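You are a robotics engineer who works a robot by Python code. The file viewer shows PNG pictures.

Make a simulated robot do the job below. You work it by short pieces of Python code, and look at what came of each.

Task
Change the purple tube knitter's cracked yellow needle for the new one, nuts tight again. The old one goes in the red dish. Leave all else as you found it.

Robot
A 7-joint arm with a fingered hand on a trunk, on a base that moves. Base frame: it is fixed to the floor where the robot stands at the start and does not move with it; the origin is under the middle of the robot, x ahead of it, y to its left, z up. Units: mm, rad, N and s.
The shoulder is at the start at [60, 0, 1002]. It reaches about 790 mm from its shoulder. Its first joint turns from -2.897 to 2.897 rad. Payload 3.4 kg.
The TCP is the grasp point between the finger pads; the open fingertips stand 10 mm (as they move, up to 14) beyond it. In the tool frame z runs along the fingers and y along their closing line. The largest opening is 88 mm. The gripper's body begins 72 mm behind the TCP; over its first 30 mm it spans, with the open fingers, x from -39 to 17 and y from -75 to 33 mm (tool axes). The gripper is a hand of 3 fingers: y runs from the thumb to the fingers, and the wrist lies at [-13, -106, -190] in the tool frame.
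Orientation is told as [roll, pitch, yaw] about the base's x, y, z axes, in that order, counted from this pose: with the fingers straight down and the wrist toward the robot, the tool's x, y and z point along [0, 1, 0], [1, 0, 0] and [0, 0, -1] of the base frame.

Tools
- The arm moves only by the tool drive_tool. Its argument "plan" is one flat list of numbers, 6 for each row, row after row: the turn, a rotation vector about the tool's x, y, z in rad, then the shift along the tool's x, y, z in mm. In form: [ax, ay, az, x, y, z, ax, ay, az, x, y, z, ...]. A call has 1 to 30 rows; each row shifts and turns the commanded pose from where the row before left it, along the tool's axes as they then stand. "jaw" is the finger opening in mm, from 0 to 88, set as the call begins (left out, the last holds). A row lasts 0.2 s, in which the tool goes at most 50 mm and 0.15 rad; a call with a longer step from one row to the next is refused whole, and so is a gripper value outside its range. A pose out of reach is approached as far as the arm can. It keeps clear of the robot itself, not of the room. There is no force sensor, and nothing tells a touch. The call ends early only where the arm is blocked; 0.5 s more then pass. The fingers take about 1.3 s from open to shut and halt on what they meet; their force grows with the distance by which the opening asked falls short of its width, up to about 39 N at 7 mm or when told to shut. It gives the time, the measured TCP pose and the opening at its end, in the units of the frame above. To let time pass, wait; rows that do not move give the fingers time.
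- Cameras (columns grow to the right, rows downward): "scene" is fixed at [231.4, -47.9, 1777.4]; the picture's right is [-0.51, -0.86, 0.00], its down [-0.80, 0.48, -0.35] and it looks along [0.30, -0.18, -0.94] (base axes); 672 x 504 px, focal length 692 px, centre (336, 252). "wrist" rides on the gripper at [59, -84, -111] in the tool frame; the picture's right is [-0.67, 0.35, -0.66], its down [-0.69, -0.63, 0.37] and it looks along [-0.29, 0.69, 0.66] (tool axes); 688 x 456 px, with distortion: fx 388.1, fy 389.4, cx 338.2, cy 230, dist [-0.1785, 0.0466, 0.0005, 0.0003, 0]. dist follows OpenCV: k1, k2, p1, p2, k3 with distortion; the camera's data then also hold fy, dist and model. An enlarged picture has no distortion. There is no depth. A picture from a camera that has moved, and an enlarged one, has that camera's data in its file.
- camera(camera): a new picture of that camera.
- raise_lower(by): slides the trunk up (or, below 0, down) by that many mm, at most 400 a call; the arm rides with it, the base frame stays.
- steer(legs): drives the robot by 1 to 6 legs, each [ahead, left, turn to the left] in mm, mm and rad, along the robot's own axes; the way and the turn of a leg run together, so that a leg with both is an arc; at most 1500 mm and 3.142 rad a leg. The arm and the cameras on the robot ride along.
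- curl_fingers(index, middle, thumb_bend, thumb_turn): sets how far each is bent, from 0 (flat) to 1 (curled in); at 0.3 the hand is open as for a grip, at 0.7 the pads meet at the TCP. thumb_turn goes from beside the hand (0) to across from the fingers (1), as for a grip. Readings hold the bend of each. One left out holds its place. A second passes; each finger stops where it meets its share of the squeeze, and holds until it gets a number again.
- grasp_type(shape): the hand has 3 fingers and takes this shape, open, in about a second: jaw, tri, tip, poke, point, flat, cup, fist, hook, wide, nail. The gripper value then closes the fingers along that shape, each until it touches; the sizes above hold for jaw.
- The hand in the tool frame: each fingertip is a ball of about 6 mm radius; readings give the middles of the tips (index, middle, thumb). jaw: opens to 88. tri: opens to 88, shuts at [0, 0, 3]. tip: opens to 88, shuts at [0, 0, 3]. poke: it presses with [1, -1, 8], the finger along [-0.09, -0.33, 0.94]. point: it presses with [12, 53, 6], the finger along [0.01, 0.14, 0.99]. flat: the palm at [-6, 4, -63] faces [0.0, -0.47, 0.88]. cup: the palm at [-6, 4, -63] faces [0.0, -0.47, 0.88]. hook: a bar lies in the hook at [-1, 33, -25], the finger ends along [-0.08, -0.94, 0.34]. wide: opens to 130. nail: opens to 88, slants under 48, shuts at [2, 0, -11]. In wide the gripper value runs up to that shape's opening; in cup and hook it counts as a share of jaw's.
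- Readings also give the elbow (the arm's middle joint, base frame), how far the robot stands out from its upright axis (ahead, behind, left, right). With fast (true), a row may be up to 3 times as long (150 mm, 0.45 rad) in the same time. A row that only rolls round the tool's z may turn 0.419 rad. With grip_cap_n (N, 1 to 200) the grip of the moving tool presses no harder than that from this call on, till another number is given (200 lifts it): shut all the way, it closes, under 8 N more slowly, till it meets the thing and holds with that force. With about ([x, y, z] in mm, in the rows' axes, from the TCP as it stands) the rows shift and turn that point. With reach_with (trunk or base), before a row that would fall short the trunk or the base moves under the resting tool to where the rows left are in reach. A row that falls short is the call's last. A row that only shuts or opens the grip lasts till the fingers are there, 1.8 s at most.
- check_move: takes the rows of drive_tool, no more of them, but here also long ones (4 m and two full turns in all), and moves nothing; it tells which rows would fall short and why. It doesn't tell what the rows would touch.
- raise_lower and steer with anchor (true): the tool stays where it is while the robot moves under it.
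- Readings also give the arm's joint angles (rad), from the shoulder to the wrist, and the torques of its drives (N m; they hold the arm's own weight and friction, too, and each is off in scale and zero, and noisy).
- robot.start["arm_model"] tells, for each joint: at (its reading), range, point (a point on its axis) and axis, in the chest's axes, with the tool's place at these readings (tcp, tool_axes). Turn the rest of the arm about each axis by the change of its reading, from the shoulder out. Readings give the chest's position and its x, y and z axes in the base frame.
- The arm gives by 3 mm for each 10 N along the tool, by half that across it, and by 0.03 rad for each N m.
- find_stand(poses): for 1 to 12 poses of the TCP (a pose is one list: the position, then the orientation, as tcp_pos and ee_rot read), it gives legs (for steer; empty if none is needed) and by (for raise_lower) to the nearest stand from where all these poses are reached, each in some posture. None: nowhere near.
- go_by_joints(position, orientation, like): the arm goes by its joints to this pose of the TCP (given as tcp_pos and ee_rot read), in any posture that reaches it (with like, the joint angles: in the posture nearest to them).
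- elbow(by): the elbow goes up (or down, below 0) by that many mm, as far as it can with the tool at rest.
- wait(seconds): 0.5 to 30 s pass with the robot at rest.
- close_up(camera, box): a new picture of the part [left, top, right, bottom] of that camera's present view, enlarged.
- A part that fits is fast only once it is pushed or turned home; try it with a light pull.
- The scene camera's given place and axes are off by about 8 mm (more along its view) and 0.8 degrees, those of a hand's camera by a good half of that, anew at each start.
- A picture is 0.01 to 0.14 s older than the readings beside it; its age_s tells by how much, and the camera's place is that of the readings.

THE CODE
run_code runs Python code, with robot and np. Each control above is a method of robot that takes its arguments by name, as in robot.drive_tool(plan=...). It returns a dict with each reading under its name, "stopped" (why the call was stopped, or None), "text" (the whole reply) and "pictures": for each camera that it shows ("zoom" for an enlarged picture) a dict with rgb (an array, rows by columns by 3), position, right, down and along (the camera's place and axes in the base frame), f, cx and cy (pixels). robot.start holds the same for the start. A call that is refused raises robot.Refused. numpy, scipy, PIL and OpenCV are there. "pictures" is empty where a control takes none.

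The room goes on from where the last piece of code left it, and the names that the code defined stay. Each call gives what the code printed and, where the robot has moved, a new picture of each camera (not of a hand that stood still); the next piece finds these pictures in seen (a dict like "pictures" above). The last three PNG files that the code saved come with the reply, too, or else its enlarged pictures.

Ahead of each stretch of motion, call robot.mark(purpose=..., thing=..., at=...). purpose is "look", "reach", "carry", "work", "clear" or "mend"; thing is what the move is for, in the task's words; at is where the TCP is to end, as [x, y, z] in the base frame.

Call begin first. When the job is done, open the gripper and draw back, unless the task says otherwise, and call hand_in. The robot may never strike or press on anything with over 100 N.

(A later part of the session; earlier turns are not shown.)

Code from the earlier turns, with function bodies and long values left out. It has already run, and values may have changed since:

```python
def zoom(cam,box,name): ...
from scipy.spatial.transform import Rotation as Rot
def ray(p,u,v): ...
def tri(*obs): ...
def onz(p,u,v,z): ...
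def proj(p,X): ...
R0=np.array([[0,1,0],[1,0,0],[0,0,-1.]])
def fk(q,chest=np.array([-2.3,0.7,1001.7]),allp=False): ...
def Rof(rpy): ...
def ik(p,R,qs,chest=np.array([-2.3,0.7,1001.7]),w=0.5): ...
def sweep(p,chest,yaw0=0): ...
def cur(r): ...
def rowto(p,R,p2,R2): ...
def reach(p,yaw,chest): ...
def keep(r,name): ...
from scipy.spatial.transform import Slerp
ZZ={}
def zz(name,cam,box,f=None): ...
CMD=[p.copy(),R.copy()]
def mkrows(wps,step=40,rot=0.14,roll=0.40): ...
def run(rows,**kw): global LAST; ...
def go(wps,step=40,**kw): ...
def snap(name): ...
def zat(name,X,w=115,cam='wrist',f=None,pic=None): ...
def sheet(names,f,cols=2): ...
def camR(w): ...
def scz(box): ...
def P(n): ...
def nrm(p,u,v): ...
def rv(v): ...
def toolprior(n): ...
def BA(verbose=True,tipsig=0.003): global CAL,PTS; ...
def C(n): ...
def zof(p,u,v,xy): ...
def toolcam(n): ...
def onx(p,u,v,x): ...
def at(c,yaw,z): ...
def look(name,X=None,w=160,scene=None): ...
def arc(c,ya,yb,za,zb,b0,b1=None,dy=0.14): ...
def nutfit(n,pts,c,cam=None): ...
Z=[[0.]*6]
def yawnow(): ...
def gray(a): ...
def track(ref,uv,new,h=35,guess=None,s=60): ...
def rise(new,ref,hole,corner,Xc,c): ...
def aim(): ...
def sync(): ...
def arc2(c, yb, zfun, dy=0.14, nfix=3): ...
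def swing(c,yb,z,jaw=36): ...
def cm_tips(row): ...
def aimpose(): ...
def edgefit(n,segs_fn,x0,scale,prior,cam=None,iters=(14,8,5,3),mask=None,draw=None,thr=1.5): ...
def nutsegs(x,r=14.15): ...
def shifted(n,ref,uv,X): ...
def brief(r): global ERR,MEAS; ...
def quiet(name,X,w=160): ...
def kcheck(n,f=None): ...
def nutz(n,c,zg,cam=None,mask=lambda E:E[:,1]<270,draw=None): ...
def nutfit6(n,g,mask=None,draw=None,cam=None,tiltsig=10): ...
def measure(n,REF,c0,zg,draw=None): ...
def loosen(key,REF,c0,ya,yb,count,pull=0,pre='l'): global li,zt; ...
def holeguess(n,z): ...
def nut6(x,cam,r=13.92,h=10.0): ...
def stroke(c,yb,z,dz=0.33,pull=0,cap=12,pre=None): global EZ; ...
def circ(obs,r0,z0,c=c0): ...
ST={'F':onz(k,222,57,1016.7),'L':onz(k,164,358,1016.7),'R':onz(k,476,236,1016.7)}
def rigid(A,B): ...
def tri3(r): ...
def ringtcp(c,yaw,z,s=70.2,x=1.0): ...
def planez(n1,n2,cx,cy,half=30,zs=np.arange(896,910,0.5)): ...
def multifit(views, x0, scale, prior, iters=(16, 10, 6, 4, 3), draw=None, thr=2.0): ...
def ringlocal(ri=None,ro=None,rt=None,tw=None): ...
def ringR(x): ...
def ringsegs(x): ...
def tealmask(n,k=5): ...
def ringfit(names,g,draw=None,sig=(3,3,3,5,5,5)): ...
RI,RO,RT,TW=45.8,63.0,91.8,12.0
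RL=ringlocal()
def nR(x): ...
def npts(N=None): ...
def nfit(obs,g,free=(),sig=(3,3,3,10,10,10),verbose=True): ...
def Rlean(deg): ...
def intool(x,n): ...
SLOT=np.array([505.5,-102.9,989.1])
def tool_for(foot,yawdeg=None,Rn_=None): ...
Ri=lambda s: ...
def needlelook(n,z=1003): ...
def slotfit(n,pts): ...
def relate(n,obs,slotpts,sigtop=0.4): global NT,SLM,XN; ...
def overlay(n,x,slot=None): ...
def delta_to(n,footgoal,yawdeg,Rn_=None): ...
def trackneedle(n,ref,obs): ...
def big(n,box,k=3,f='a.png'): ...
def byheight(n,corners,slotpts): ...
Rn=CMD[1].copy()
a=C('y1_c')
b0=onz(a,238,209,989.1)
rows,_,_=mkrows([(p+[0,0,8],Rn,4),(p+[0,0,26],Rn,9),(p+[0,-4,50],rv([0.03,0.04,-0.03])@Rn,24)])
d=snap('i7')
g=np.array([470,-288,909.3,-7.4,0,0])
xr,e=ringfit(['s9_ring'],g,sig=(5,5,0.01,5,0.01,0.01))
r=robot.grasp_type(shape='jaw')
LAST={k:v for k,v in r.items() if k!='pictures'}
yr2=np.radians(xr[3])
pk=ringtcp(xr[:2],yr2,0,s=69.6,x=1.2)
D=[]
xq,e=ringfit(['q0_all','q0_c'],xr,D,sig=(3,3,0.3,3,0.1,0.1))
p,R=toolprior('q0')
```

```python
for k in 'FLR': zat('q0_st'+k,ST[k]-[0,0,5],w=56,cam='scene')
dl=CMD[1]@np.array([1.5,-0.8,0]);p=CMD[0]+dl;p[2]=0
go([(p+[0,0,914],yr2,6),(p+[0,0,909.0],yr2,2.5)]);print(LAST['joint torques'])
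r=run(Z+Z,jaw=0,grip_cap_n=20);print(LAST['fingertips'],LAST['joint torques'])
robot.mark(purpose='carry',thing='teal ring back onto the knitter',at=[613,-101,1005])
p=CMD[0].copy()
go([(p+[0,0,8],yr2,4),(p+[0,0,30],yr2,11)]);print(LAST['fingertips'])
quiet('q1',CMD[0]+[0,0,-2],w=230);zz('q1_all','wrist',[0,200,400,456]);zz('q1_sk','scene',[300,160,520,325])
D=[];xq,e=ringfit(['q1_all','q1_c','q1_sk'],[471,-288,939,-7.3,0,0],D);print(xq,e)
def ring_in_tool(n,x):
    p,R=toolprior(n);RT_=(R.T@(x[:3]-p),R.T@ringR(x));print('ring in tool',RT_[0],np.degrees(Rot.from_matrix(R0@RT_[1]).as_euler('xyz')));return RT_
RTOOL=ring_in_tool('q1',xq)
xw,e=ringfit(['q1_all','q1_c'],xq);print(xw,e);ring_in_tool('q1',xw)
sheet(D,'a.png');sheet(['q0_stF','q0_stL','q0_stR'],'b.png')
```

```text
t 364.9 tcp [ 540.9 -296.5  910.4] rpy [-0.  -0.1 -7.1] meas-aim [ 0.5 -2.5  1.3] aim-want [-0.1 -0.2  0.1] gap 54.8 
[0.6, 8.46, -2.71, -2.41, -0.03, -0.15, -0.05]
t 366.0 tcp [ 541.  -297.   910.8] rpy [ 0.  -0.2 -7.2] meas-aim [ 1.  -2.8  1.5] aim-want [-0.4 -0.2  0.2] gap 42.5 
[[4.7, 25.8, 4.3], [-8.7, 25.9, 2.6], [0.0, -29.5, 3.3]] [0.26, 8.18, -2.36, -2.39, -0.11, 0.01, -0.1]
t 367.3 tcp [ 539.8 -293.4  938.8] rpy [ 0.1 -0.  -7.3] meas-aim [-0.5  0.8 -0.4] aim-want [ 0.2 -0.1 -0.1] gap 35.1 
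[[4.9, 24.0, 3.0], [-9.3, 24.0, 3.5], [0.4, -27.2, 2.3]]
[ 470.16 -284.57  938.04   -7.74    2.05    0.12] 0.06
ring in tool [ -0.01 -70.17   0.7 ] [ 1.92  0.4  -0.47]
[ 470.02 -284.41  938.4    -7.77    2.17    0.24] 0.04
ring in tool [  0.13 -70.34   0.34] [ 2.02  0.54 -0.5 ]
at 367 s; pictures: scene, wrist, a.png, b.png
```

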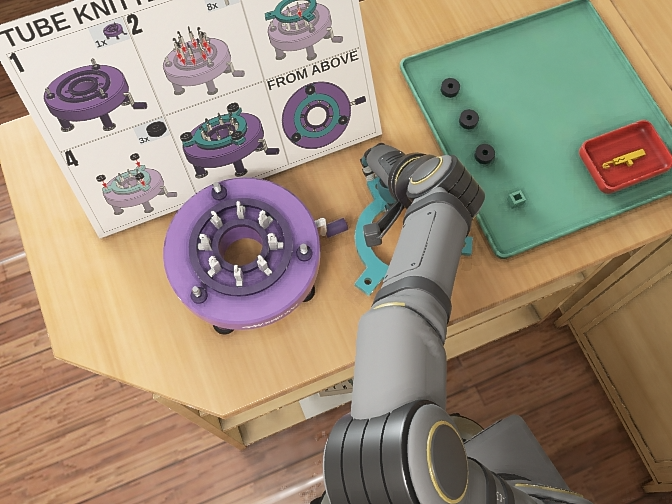

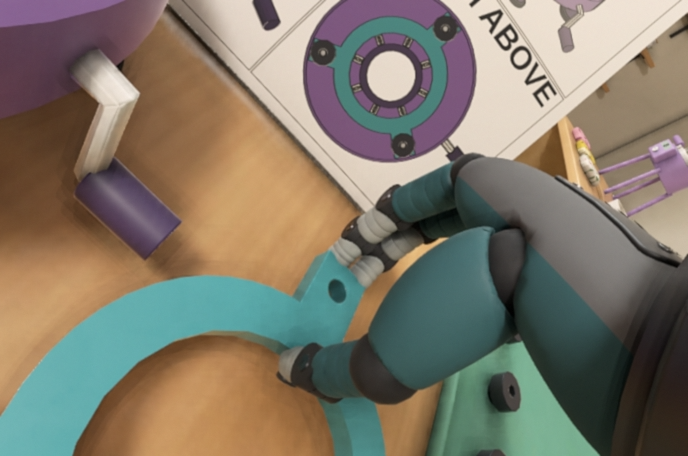

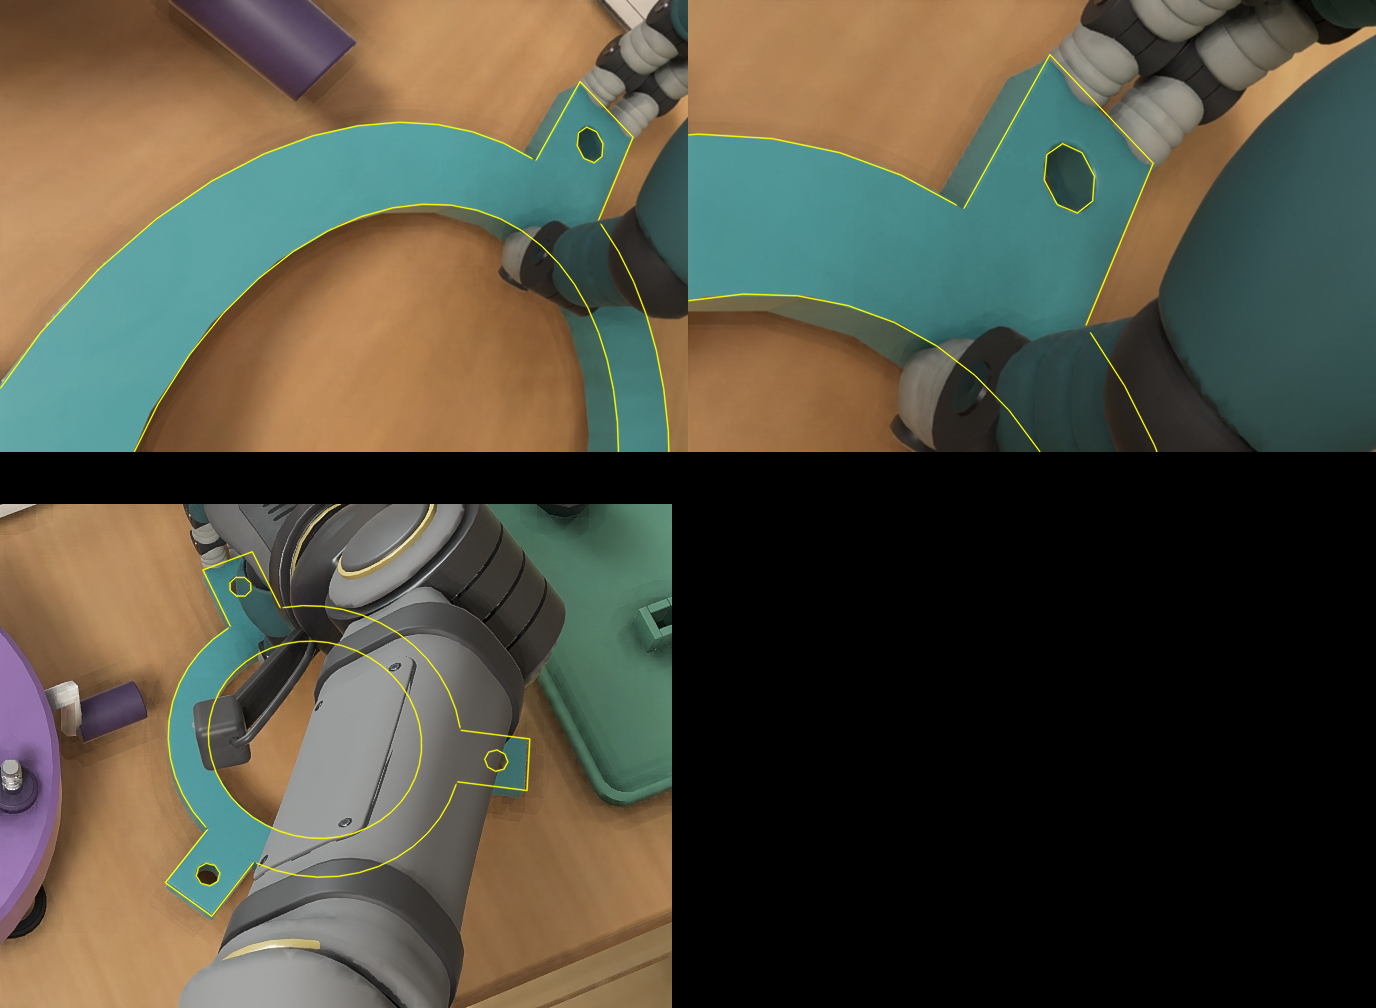

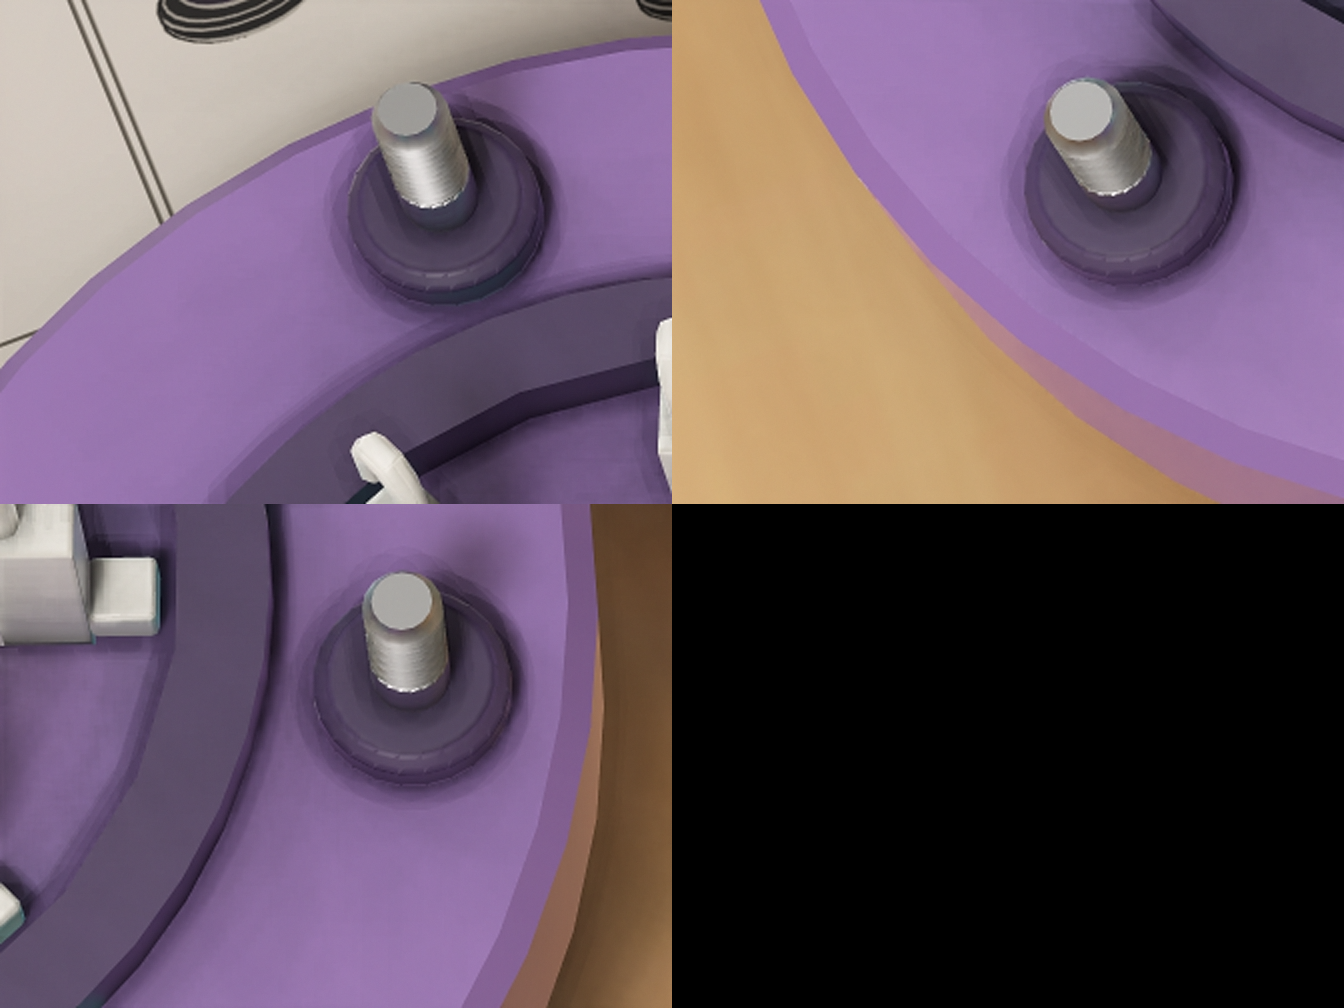

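```python
ST={'F':onz(C('q0_stF'),407,109,1016.7),'L':onz(C('q0_stL'),410,112,1016.7),'R':onz(C('q0_stR'),401,99,1016.7)}
KC,KTH,res=rigid(tri3(78),[ST['F'],ST['L'],ST['R']]);print(ST,KC,np.degrees(KTH),res)
def ringtool(z,c=None,th=None):
    c=KC if c is None else c;Rr_=rv([0,0,KTH if th is None else th]);Rt=Rr_@RTOOL[1].T;return np.r_[c,z]-Rt@RTOOL[0],Rt
pe,Re=ringtool(1044)
p=CMD[0].copy();sl=Slerp([0,1],Rot.from_matrix(np.array([CMD[1],Re])));Ri=lambda s:sl(s).as_matrix()
go([(p+[0,0,60],Ri(0.2),30),(p+[3,12,112],Ri(0.5),35),([575,-210,1066],Ri(0.9),45),(pe+[-3,-12,20],Re,40),(pe+[0,0,12],Re,15),(pe,Re,6)]);print(LAST['fingertips'],LAST['joint angles'])
def ringlook(n,z):
    d=snap(n);zat(n+'_c',np.r_[KC+70*np.array([np.cos(KTH),np.sin(KTH)]),z-8],w=230,pic=d['w']);zz(n+'_all','wrist',[0,200,400,456]);zz(n+'_sk','scene',[150,165,360,340]);zz(n+'_sL','scene',[160,230,280,320])
    D=[];p,R=toolprior(n);c=p+R@RTOOL[0];e_=Rot.from_matrix(R@RTOOL[1]).as_euler('zxy',degrees=True)
    x,e=ringfit([n+'_all',n+'_c',n+'_sk',n+'_sL'],[*c,e_[0],e_[1],e_[2]],D);print('both',x,e)
    xw,e=ringfit([n+'_all',n+'_c'],x);print('wrist',xw,e)
    xs,e=ringfit([n+'_sk',n+'_sL'],x,sig=(3,3,0.3,5,0.2,0.2));print('scene',xs,e)
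    sheet([n+'_all',n+'_c',D[2],n+'_sL'],'a.png');return x,xw,xs
x,xw,xs=ringlook('q2',1044)
```

```text
{'F': array([ 622.17, -102.4 , 1016.7 ]), 'L': array([ 514.72,  -20.18, 1016.7 ]), 'R': array([ 497.09, -153.99, 1016.7 ])} [544.66 -92.19] -7.504061930096649 [[ 0.18 -0.02]
 [-0.09 -0.06]
 [-0.08  0.08]]
t 370.3 tcp [ 614.6 -100.2 1045.3] rpy [-1.7 -0.5 -6.9] meas-aim [0.5 0.6 0.1] aim-want [-0.1 -0.   0. ] gap 35.0 
[[4.3, 23.0, 3.1], [-9.3, 24.0, 3.5], [0.4, -27.2, 2.3]] [1.962, -0.962, 1.555, 1.522, 1.11, 0.974, -0.293]
both [ 544.72  -91.39 1043.87   -7.43    0.33   -0.8 ] 0.04
wrist [ 544.76  -91.4  1044.49   -7.58    0.58   -0.09] 0.06
scene [ 544.56  -91.31 1043.87   -7.45    0.35   -0.79] 0.02
at 370 s; pictures: scene, wrist, a.png
```

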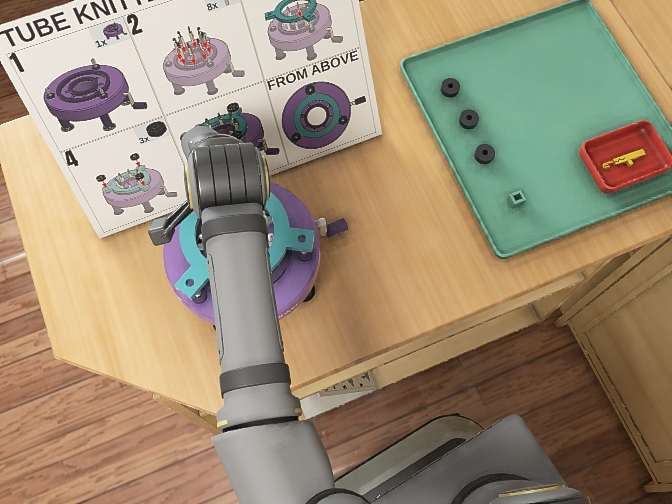

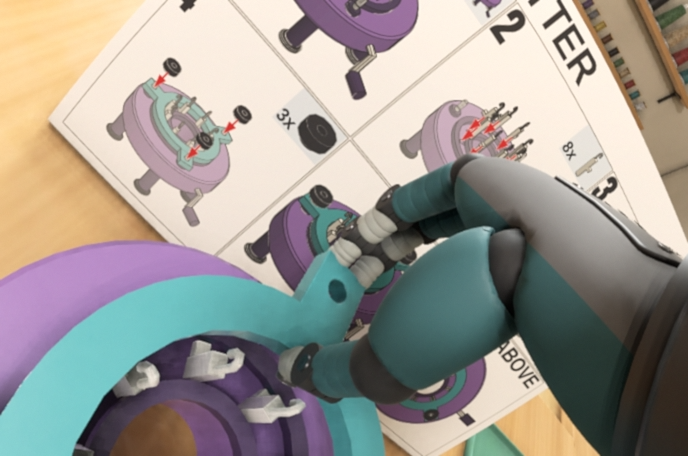

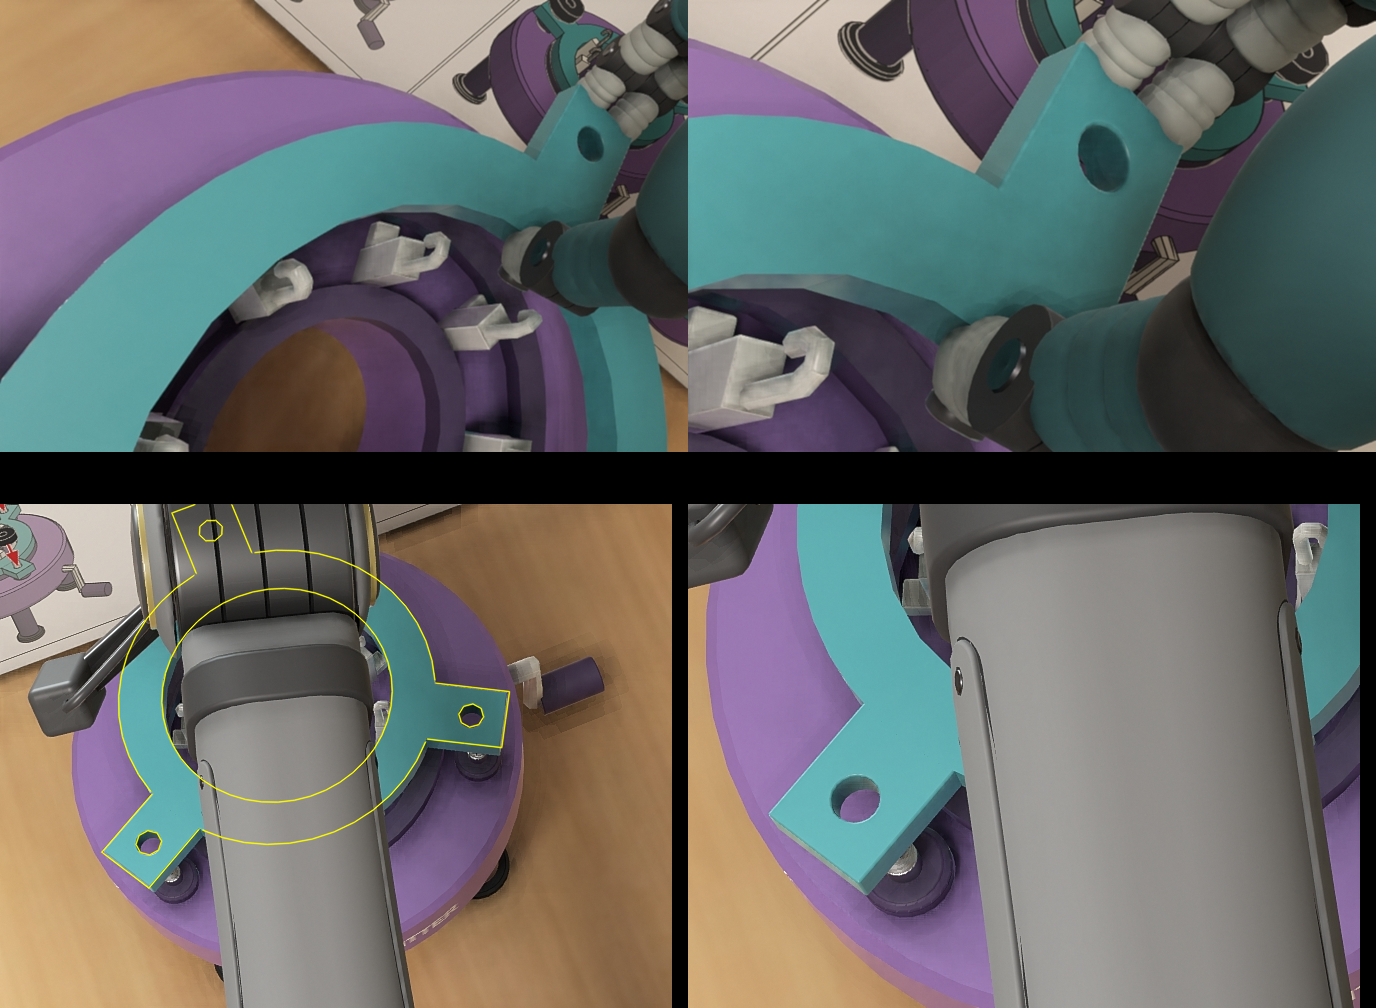

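```python
def ring_delta(x,z,k=1.0,kt=0.6):
    dR=rv(np.radians([-x[4]*kt,-x[5]*kt,(np.degrees(KTH)-x[3])*k]));c=np.array(x[:3]);c2=np.r_[c[:2]+k*(KC-c[:2]),z]
    return c2+dR@(CMD[0]-c),dR@CMD[1]
robot.mark(purpose='work',thing='teal ring down onto its studs',at=[614,-101,1006])
pg,Rg=ring_delta(x,1028.5,k=0.9);print(pg-CMD[0])
go([(pg+[0,0,13],Rg,1.5),(pg,Rg,2.2)]);print(LAST['fingertips'],LAST['joint torques'])
x,xw,xs=ringlook('q3',1028)
```

```text
[ -0.06  -0.8  -15.92]
t 372.6 tcp [ 613.9 -100.5 1029.2] rpy [-1.9  0.4 -7. ] meas-aim [-0.1  0.6 -0.1] aim-want [-0.1  0.4  0. ] gap 34.3 
[[4.9, 23.2, 2.9], [-9.3, 24.0, 3.5], [-0.8, -26.8, 3.3]] [0.23, 11.18, -4.32, -3.17, 0.0, -0.39, -0.1]
both [ 543.41  -94.14 1032.1    -6.14   12.03    0.99] 0.09
wrist [ 543.91  -94.6  1031.58   -6.37   12.12    1.24] 0.06
scene [ 543.5   -94.11 1031.95   -6.13   12.12    0.95] 0.06
at 373 s; pictures: scene, wrist, a.png
```

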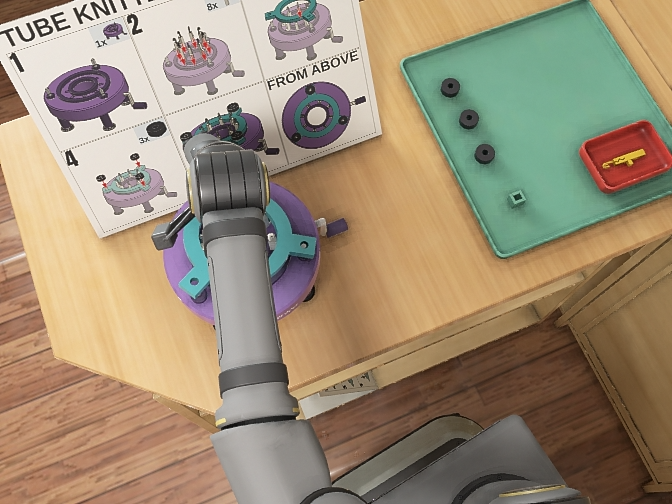

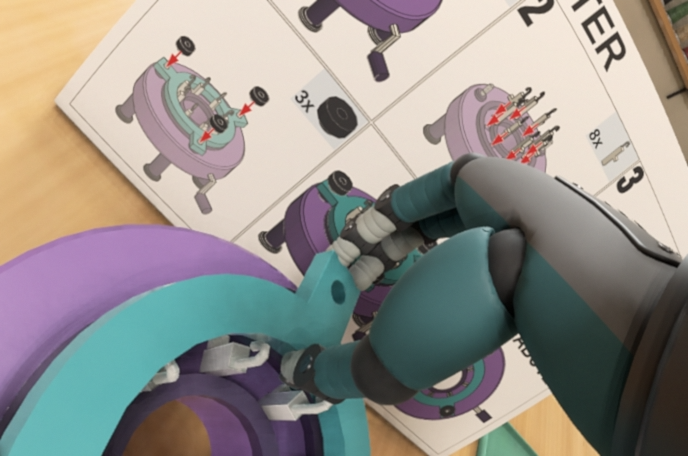

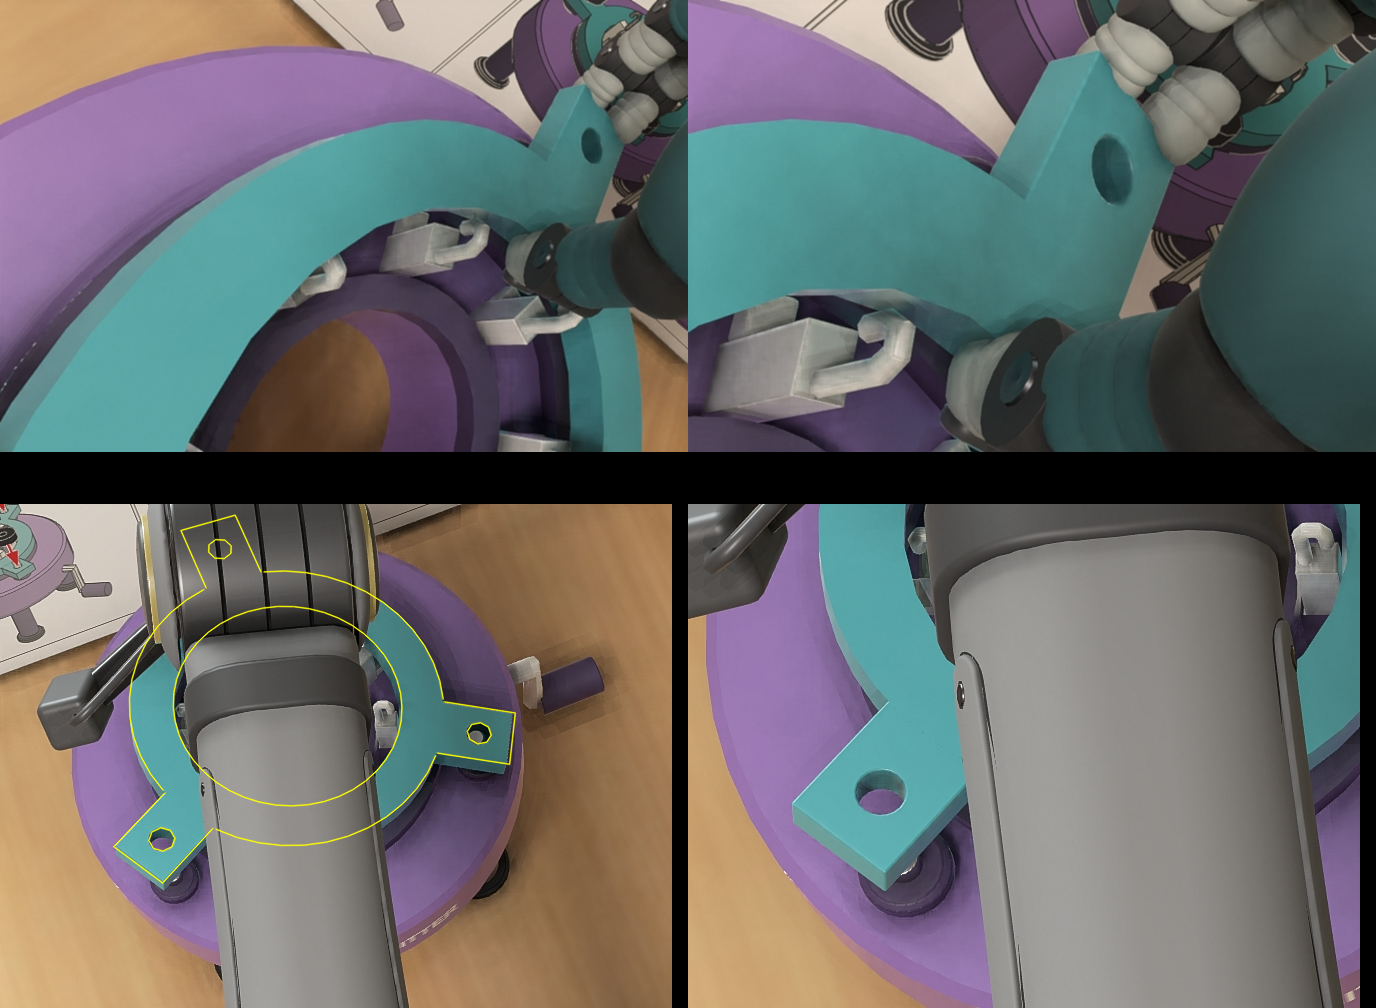

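```python
a=C('d1_Y');t0_=onz(a,406,115,914.5);t1=onz(a,355,179,914.5);f0=onz(a,588,394,914.5);f1=onz(a,541,452,914.5)
ez=(t0_+t1-f0-f1);ez/=np.linalg.norm(ez);ex=np.cross([0,0,1],ez);ex*=np.sign(ex@(t1-t0_));o=(t0_+t1)/2
for uv in [(286,4),(260,17),(249,40),(256,72),(283,110),(308,97),(315,18),(386,117),(352,128)]:
    X=onz(a,*uv,911)-o;print(uv,round(X@ex,1),round(X@ez,1))
def npos(ang,r,z): return np.r_[KC+r*np.array([np.cos(np.radians(ang)),np.sin(np.radians(ang))]),z]
zat('q3_h60',npos(60,43,1027),w=115);zat('q3_h15',npos(15,43,1027),w=115);zat('q3_sh105',npos(105,44,1028),w=56,cam='scene');zat('q3_sR',ST['R'],w=56,cam='scene')
sheet(['q3_h60','q3_h15','q3_sh105','q3_sR'],'a.png')
Rr_=ringR(x)
for ang in range(15,360,45):
    A=np.radians(ang-x[3]);e=x[:3]+Rr_@[45.7*np.cos(A),45.7*np.sin(A),-9.3];print(ang,'lower inner edge r',np.linalg.norm(e[:2]-KC).round(1),'z',e[2].round(1))
for k,ang in (('F',0),('L',120),('R',240)):
    A=np.radians(ang);e=x[:3]+Rr_@[78*np.cos(A),78*np.sin(A),-9.3];print(k,'hole bottom - stud',e-ST[k])
```

```text
(286, 4) -2.0 17.6
(260, 17) 1.0 18.5
(249, 40) 3.2 17.5
(256, 72) 4.5 14.4
(283, 110) 4.4 9.1
(308, 97) 1.5 8.1
(315, 18) -3.8 14.2
(386, 117) -4.3 -0.5
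(352, 128) -0.5 1.7
15 lower inner edge r 44.3 z 1024.7
60 lower inner edge r 44.3 z 1030.9
105 lower inner edge r 45.1 z 1032.4
150 lower inner edge r 46.6 z 1028.5
195 lower inner edge r 47.0 z 1021.3
240 lower inner edge r 45.8 z 1015.2
285 lower inner edge r 44.4 z 1013.6
330 lower inner edge r 44.2 z 1017.6
F hole bottom - stud [-1.39  2.18  3.23]
L hole bottom - stud [-2.89 -2.31 21.72]
R hole bottom - stud [ 0.06  0.1  -6.03]
at 373 s; pictures: a.png
```

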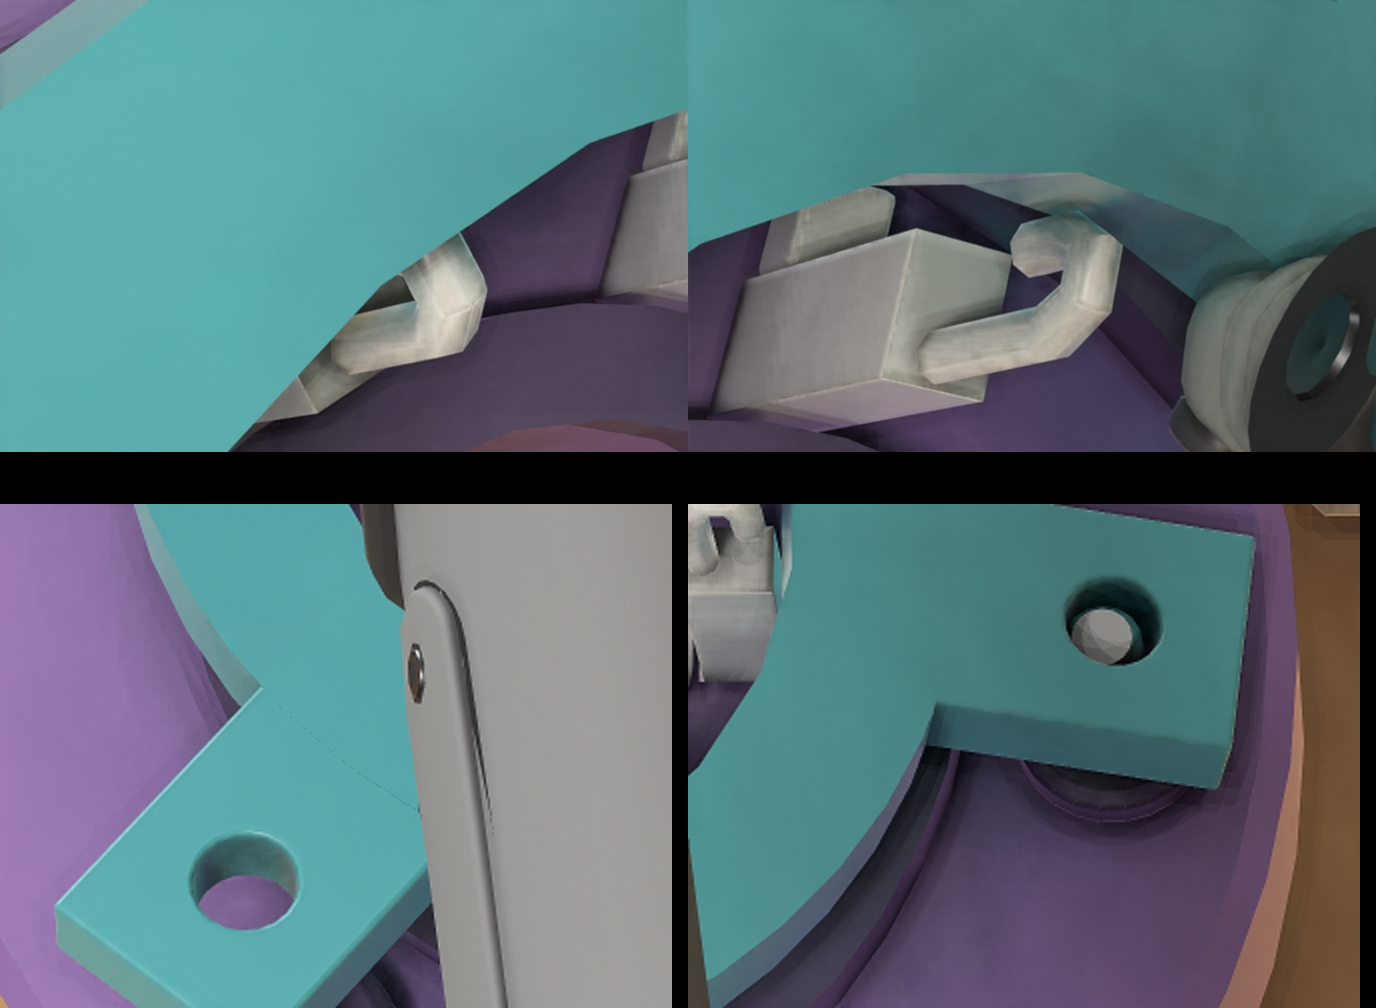

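```python
robot.mark(purpose='mend',thing='teal ring caught on a hook',at=[614,-101,1039])
p=CMD[0].copy()
go([(p+[0,0,10],CMD[1],2)]);print(LAST['fingertips'],LAST['joint torques'])
def ringlook(n,z,g=None):
    d=snap(n);zat(n+'_c',np.r_[KC+70*np.array([np.cos(KTH),np.sin(KTH)]),z-8],w=230,pic=d['w']);zz(n+'_all','wrist',[0,200,400,456]);zz(n+'_sk','scene',[150,165,360,340]);zz(n+'_sL','scene',[160,230,280,320]);zz(n+'_sR','scene',[250,200,340,268])
    p,R=toolprior(n);c=p+R@RTOOL[0];e_=Rot.from_matrix(R@RTOOL[1]).as_euler('zxy',degrees=True);best=None
    for gg in [[*c,e_[0],e_[1],e_[2]]]+([] if g is None else g):
        D=[];x,e=ringfit([n+'_all',n+'_c',n+'_sk',n+'_sL',n+'_sR'],gg,D)
        if best is None or e<best[1]:best=(x,e,D)
    x,e,D=best;print('ring',x,e,'off',x[:2]-KC);Rr_=ringR(x);o=[]
    for ang in range(15,360,45):
        A=np.radians(ang-x[3]);e=x[:3]+Rr_@[45.7*np.cos(A),45.7*np.sin(A),-9.3];o.append('%d:%.1f/%.1f'%(ang,np.linalg.norm(e[:2]-KC),e[2]))
    print(' '.join(o))
    for k,ang in (('F',0),('L',120),('R',240)):
        A=np.radians(ang);e=x[:3]+Rr_@[78*np.cos(A),78*np.sin(A),-9.3];print(k,(e-ST[k]).round(1),end=' ')
    print();sheet([D[0],n+'_c',D[2],n+'_sR'],'a.png');return x
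x=ringlook('q4',1039,[[543.4,-94,1041,-6.1,12,1],[544,-93,1040,-7,6,0]])
```

```text
t 374.0 tcp [ 614.6 -101.8 1037.4] rpy [-2.1  0.2 -6.8] meas-aim [ 0.6 -0.5 -1.9] aim-want [ 0.  -0.1 -0. ] gap 34.3 
[[4.9, 23.2, 2.9], [-9.3, 24.0, 3.5], [-0.8, -26.8, 3.3]] [0.28, 12.58, -4.88, -4.06, 0.03, -0.31, 0.05]
ring [ 543.8   -93.81 1040.08   -6.73    3.6     1.76] 0.1 off [-0.86 -1.62]
15:44.3/1030.2 60:44.2/1032.6 105:44.9/1033.9 150:46.1/1033.5 195:47.1/1031.4 240:47.1/1029.0 285:46.3/1027.7 330:45.2/1028.2
F [-1.2  0.1 11.1] L [-1.9 -1.6 19.5] R [-0.3 -1.7 11.6]
at 374 s; pictures: scene, wrist, a.png
```

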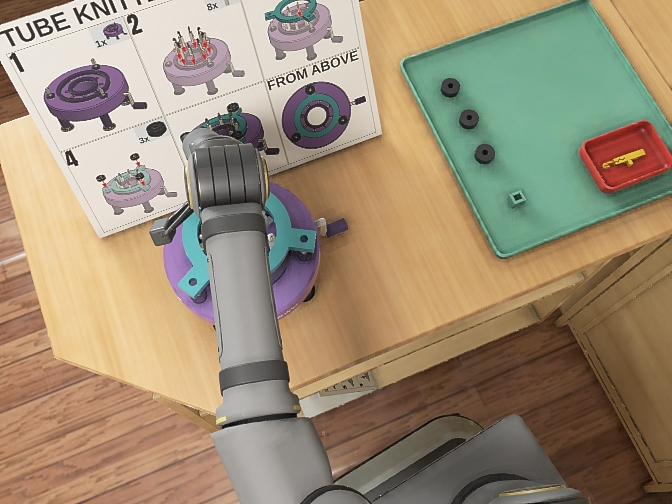

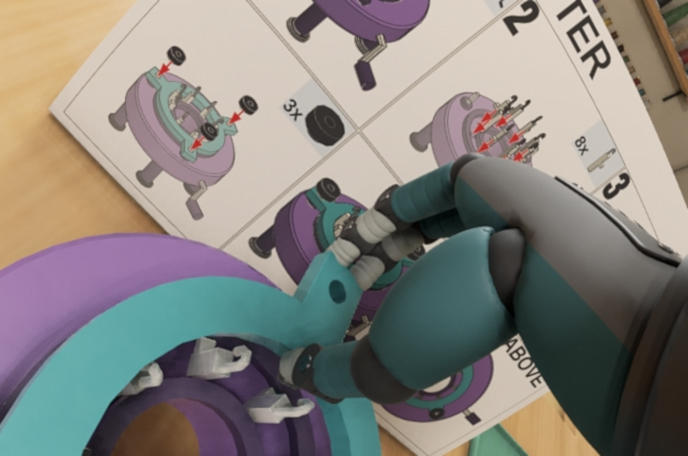

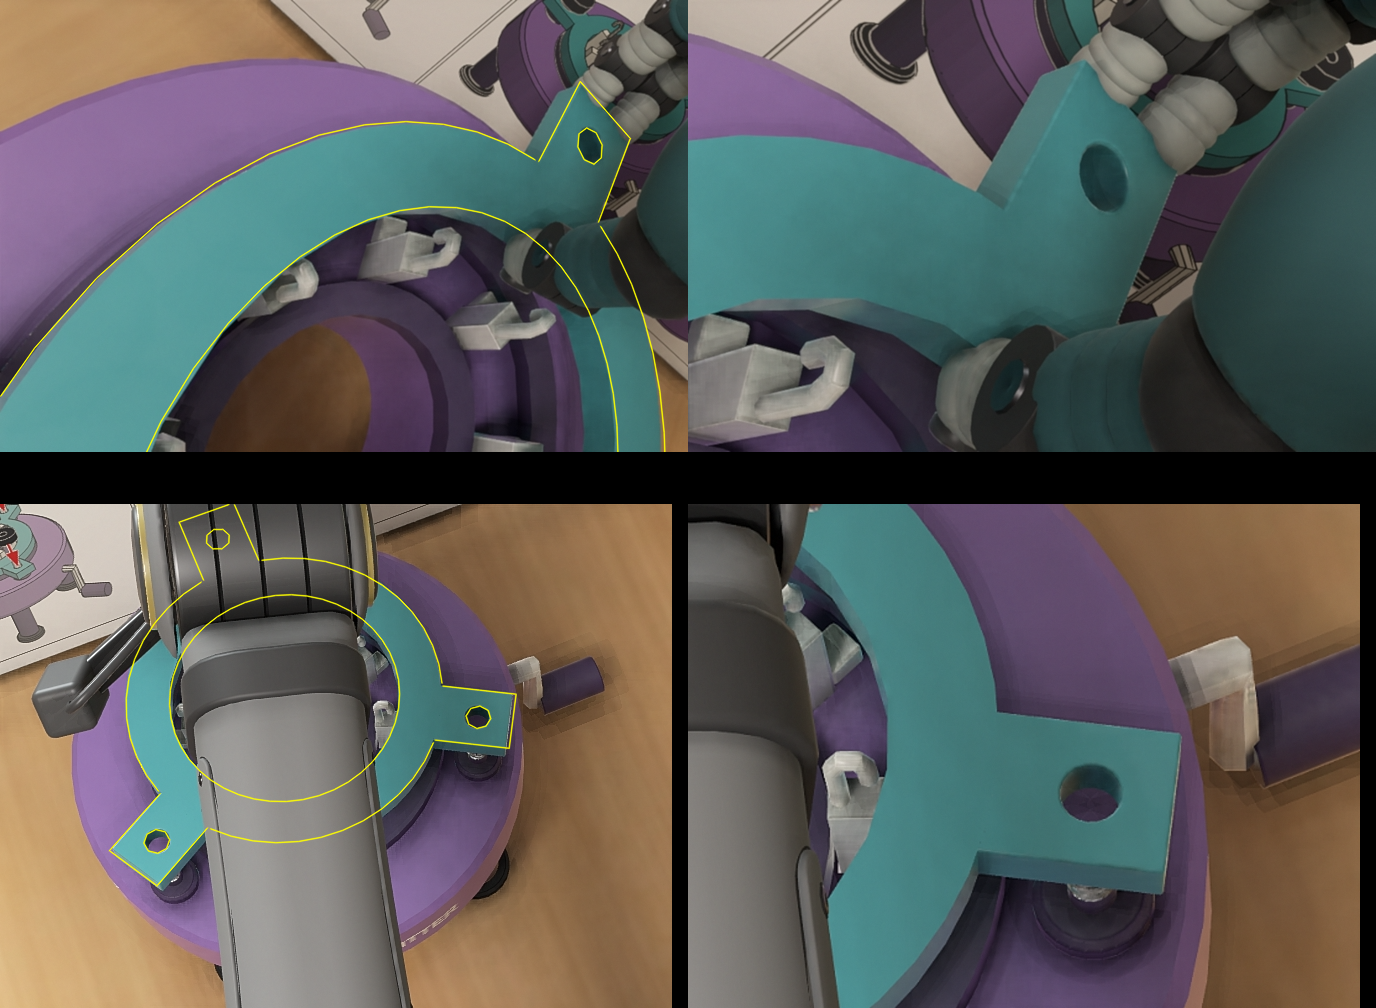

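```python
def ringviews(names,g):
    V=[]
    for n in names:
        cam=C(n);Rr_=ringR(g);S=RL@Rr_.T+g[:3];mid=S.mean(1);d=RL[:,1]-RL[:,0];nl=np.c_[d[:,1],-d[:,0],0*d[:,0]];nl/=np.linalg.norm(nl,axis=1)[:,None]
        m=RL.mean(1)+nl*0.8;r=np.hypot(m[:,0],m[:,1]);inside=(r>RI)&(r<RO);hole=np.zeros(len(m),bool)
        for t in (0,120,240):
            q=m@rv([0,0,np.radians(t)]);inside|=(q[:,0]>50)&(q[:,0]<RT)&(abs(q[:,1])<TW);hole|=np.hypot(q[:,0]-78,q[:,1])<6.5
        nl[inside]*=-1;vd=cam['position']-mid;vd/=np.linalg.norm(vd,axis=1)[:,None];vis=((nl@Rr_.T*vd).sum(1)>0.02)&~hole
        L=np.r_[RL,RL[vis]-[0,0,RH]];V.append((n,cam,(lambda L:lambda x:L@ringR(x).T+x[:3])(L),tealmask(n)))
    return V
RH=9.6
def ringfit(names,g,draw=None,sig=(3,3,3,5,5,5)):
    g=np.array(g,float);x,e=multifit(ringviews(names,g),g,[1]*6,lambda y:(y-g)/np.array(sig),iters=(12,8,5))
    return multifit(ringviews(names,x),x,[1]*6,lambda y:(y-g)/np.array(sig),iters=(4,3,2),draw=draw)
print('r3',ringfit(['r3_all','r3_sk','r3_c'],[544.5,-92.3,1005.2,-7.5,0,0]));print('q2',ringfit(['q2_all','q2_sk','q2_c','q2_sL'],[544.7,-91.4,1044,-7.4,0.3,0]));print('q4',ringfit(['q4_all','q4_sk','q4_c','q4_sL','q4_sR'],x))
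go([(CMD[0]+[1.2,1.5,0],CMD[1],0.7)])
x=ringlook('q5',1039,[x+[1.2,1.5,-1,0,0,-1]])
```

```text
r3 (array([ 544.18,  -93.03, 1007.27,   -7.93,    0.54,    1.68]), np.float64(0.04))
q2 (array([ 544.75,  -91.39, 1043.77,   -7.47,    0.35,   -0.82]), np.float64(0.02))
q4 (array([ 543.87,  -93.85, 1039.97,   -6.71,    3.75,    1.71]), np.float64(0.07))
t 374.9 tcp [ 615.8  -99.8 1039.1] rpy [-2.1  0.1 -6.9] meas-aim [0.7 0.5 0.2] aim-want [-0.  -0.5 -0.4] gap 34.9 
ring [ 546.15  -89.04 1037.61   -8.82    1.05   -0.36] 0.03 off [1.49 3.15]
15:48.1/1028.8 60:49.3/1029.2 105:48.6/1029.0 150:46.2/1028.5 195:43.4/1027.8 240:42.0/1027.4 285:43.0/1027.6 330:45.5/1028.1
F [ 1.1  1.6 11.9] L [ 3.3  4.  12.8] R [ 0.2  4.4 10.2]
at 375 s; pictures: scene, wrist, a.png
```

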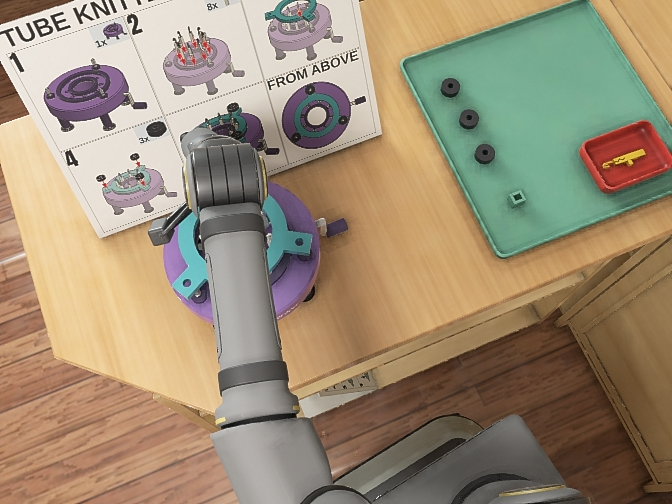

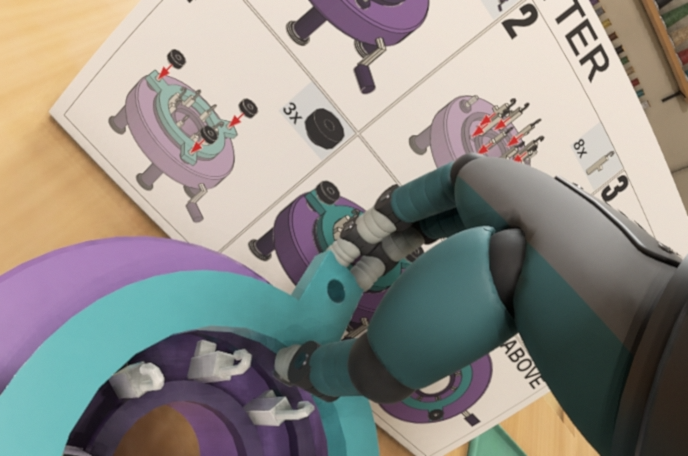

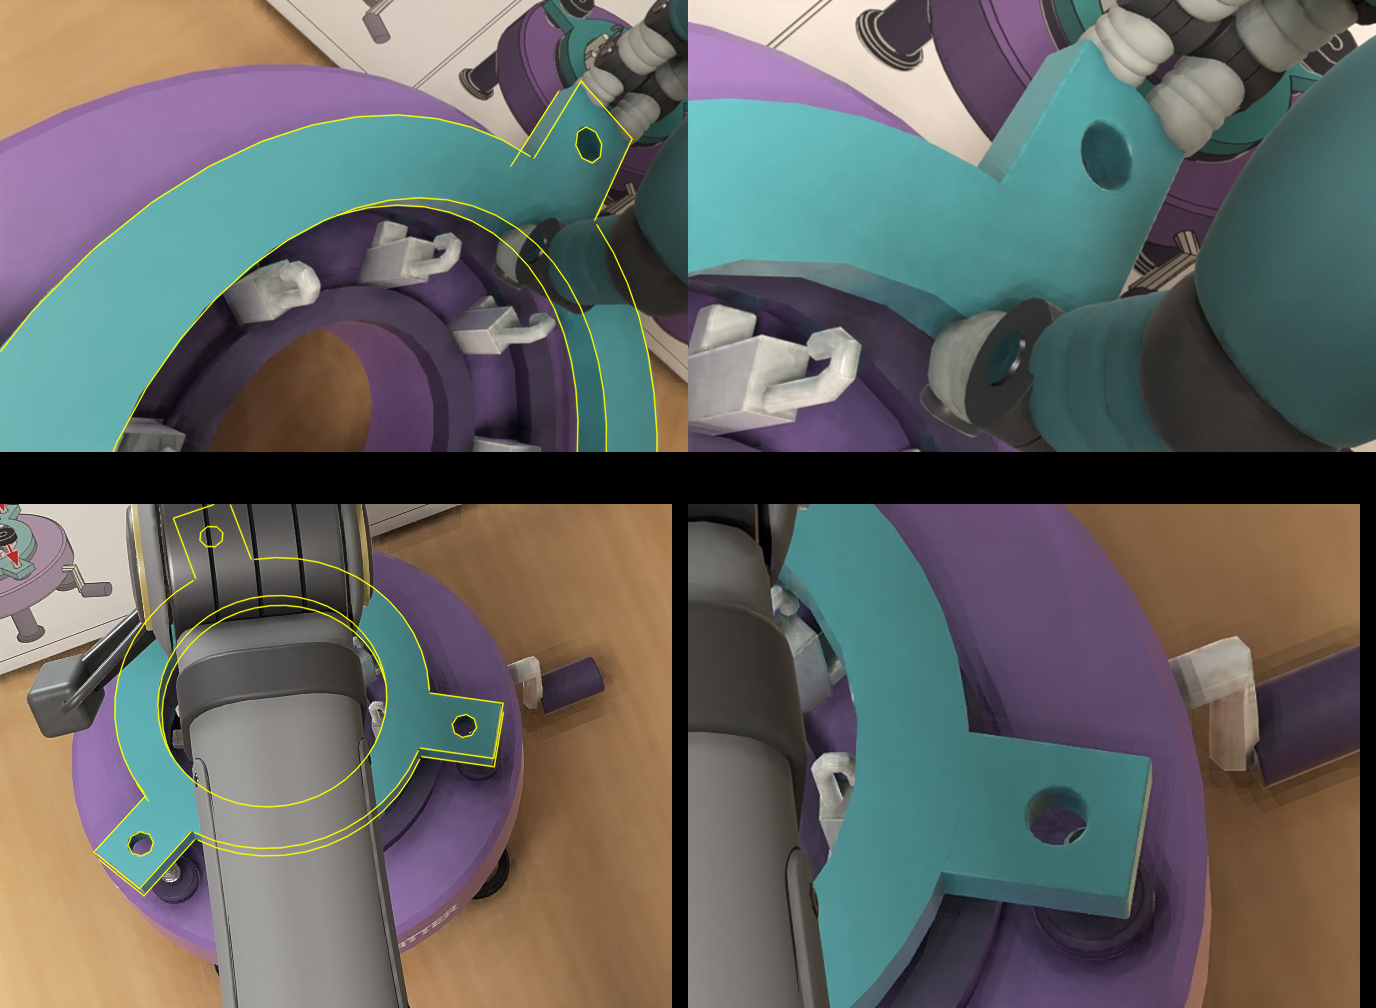

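```python
p,R=toolprior('q5');RTOOL=ring_in_tool('q5',x)
robot.mark(purpose='work',thing='teal ring down onto its studs',at=[614,-101,1006])
pg,Rg=ring_delta(x,1031.0,k=0.88,kt=0.6);print(pg-CMD[0])
go([(pg+[0,0,3.5],Rg,1.2),(pg,Rg,1.8)])
x=ringlook('q6',1031)
```

```text
ring in tool [  2.42 -70.47   1.49] [ 3.15 -0.21 -1.98]
[-1.09 -1.35 -6.75]
t 376.5 tcp [ 614.5 -103.  1033.1] rpy [-2.7  0.1 -6. ] meas-aim [ 0.4 -1.9  0.6] aim-want [0.1 0.6 0.3] gap 34.4 
ring [ 543.21  -95.3  1035.15   -6.11    0.69    1.29] 0.05 off [-1.45 -3.11]
15:43.4/1025.0 60:42.3/1025.8 105:43.3/1026.7 150:45.8/1027.0 195:48.1/1026.7 240:49.1/1025.9 285:48.2/1025.1 330:45.9/1024.7
F [-1.6 -1.1  7.3] L [-3.3 -3.7 10.7] R [-0.1 -4.2  9.4]
at 376 s; pictures: scene, wrist, a.png
```

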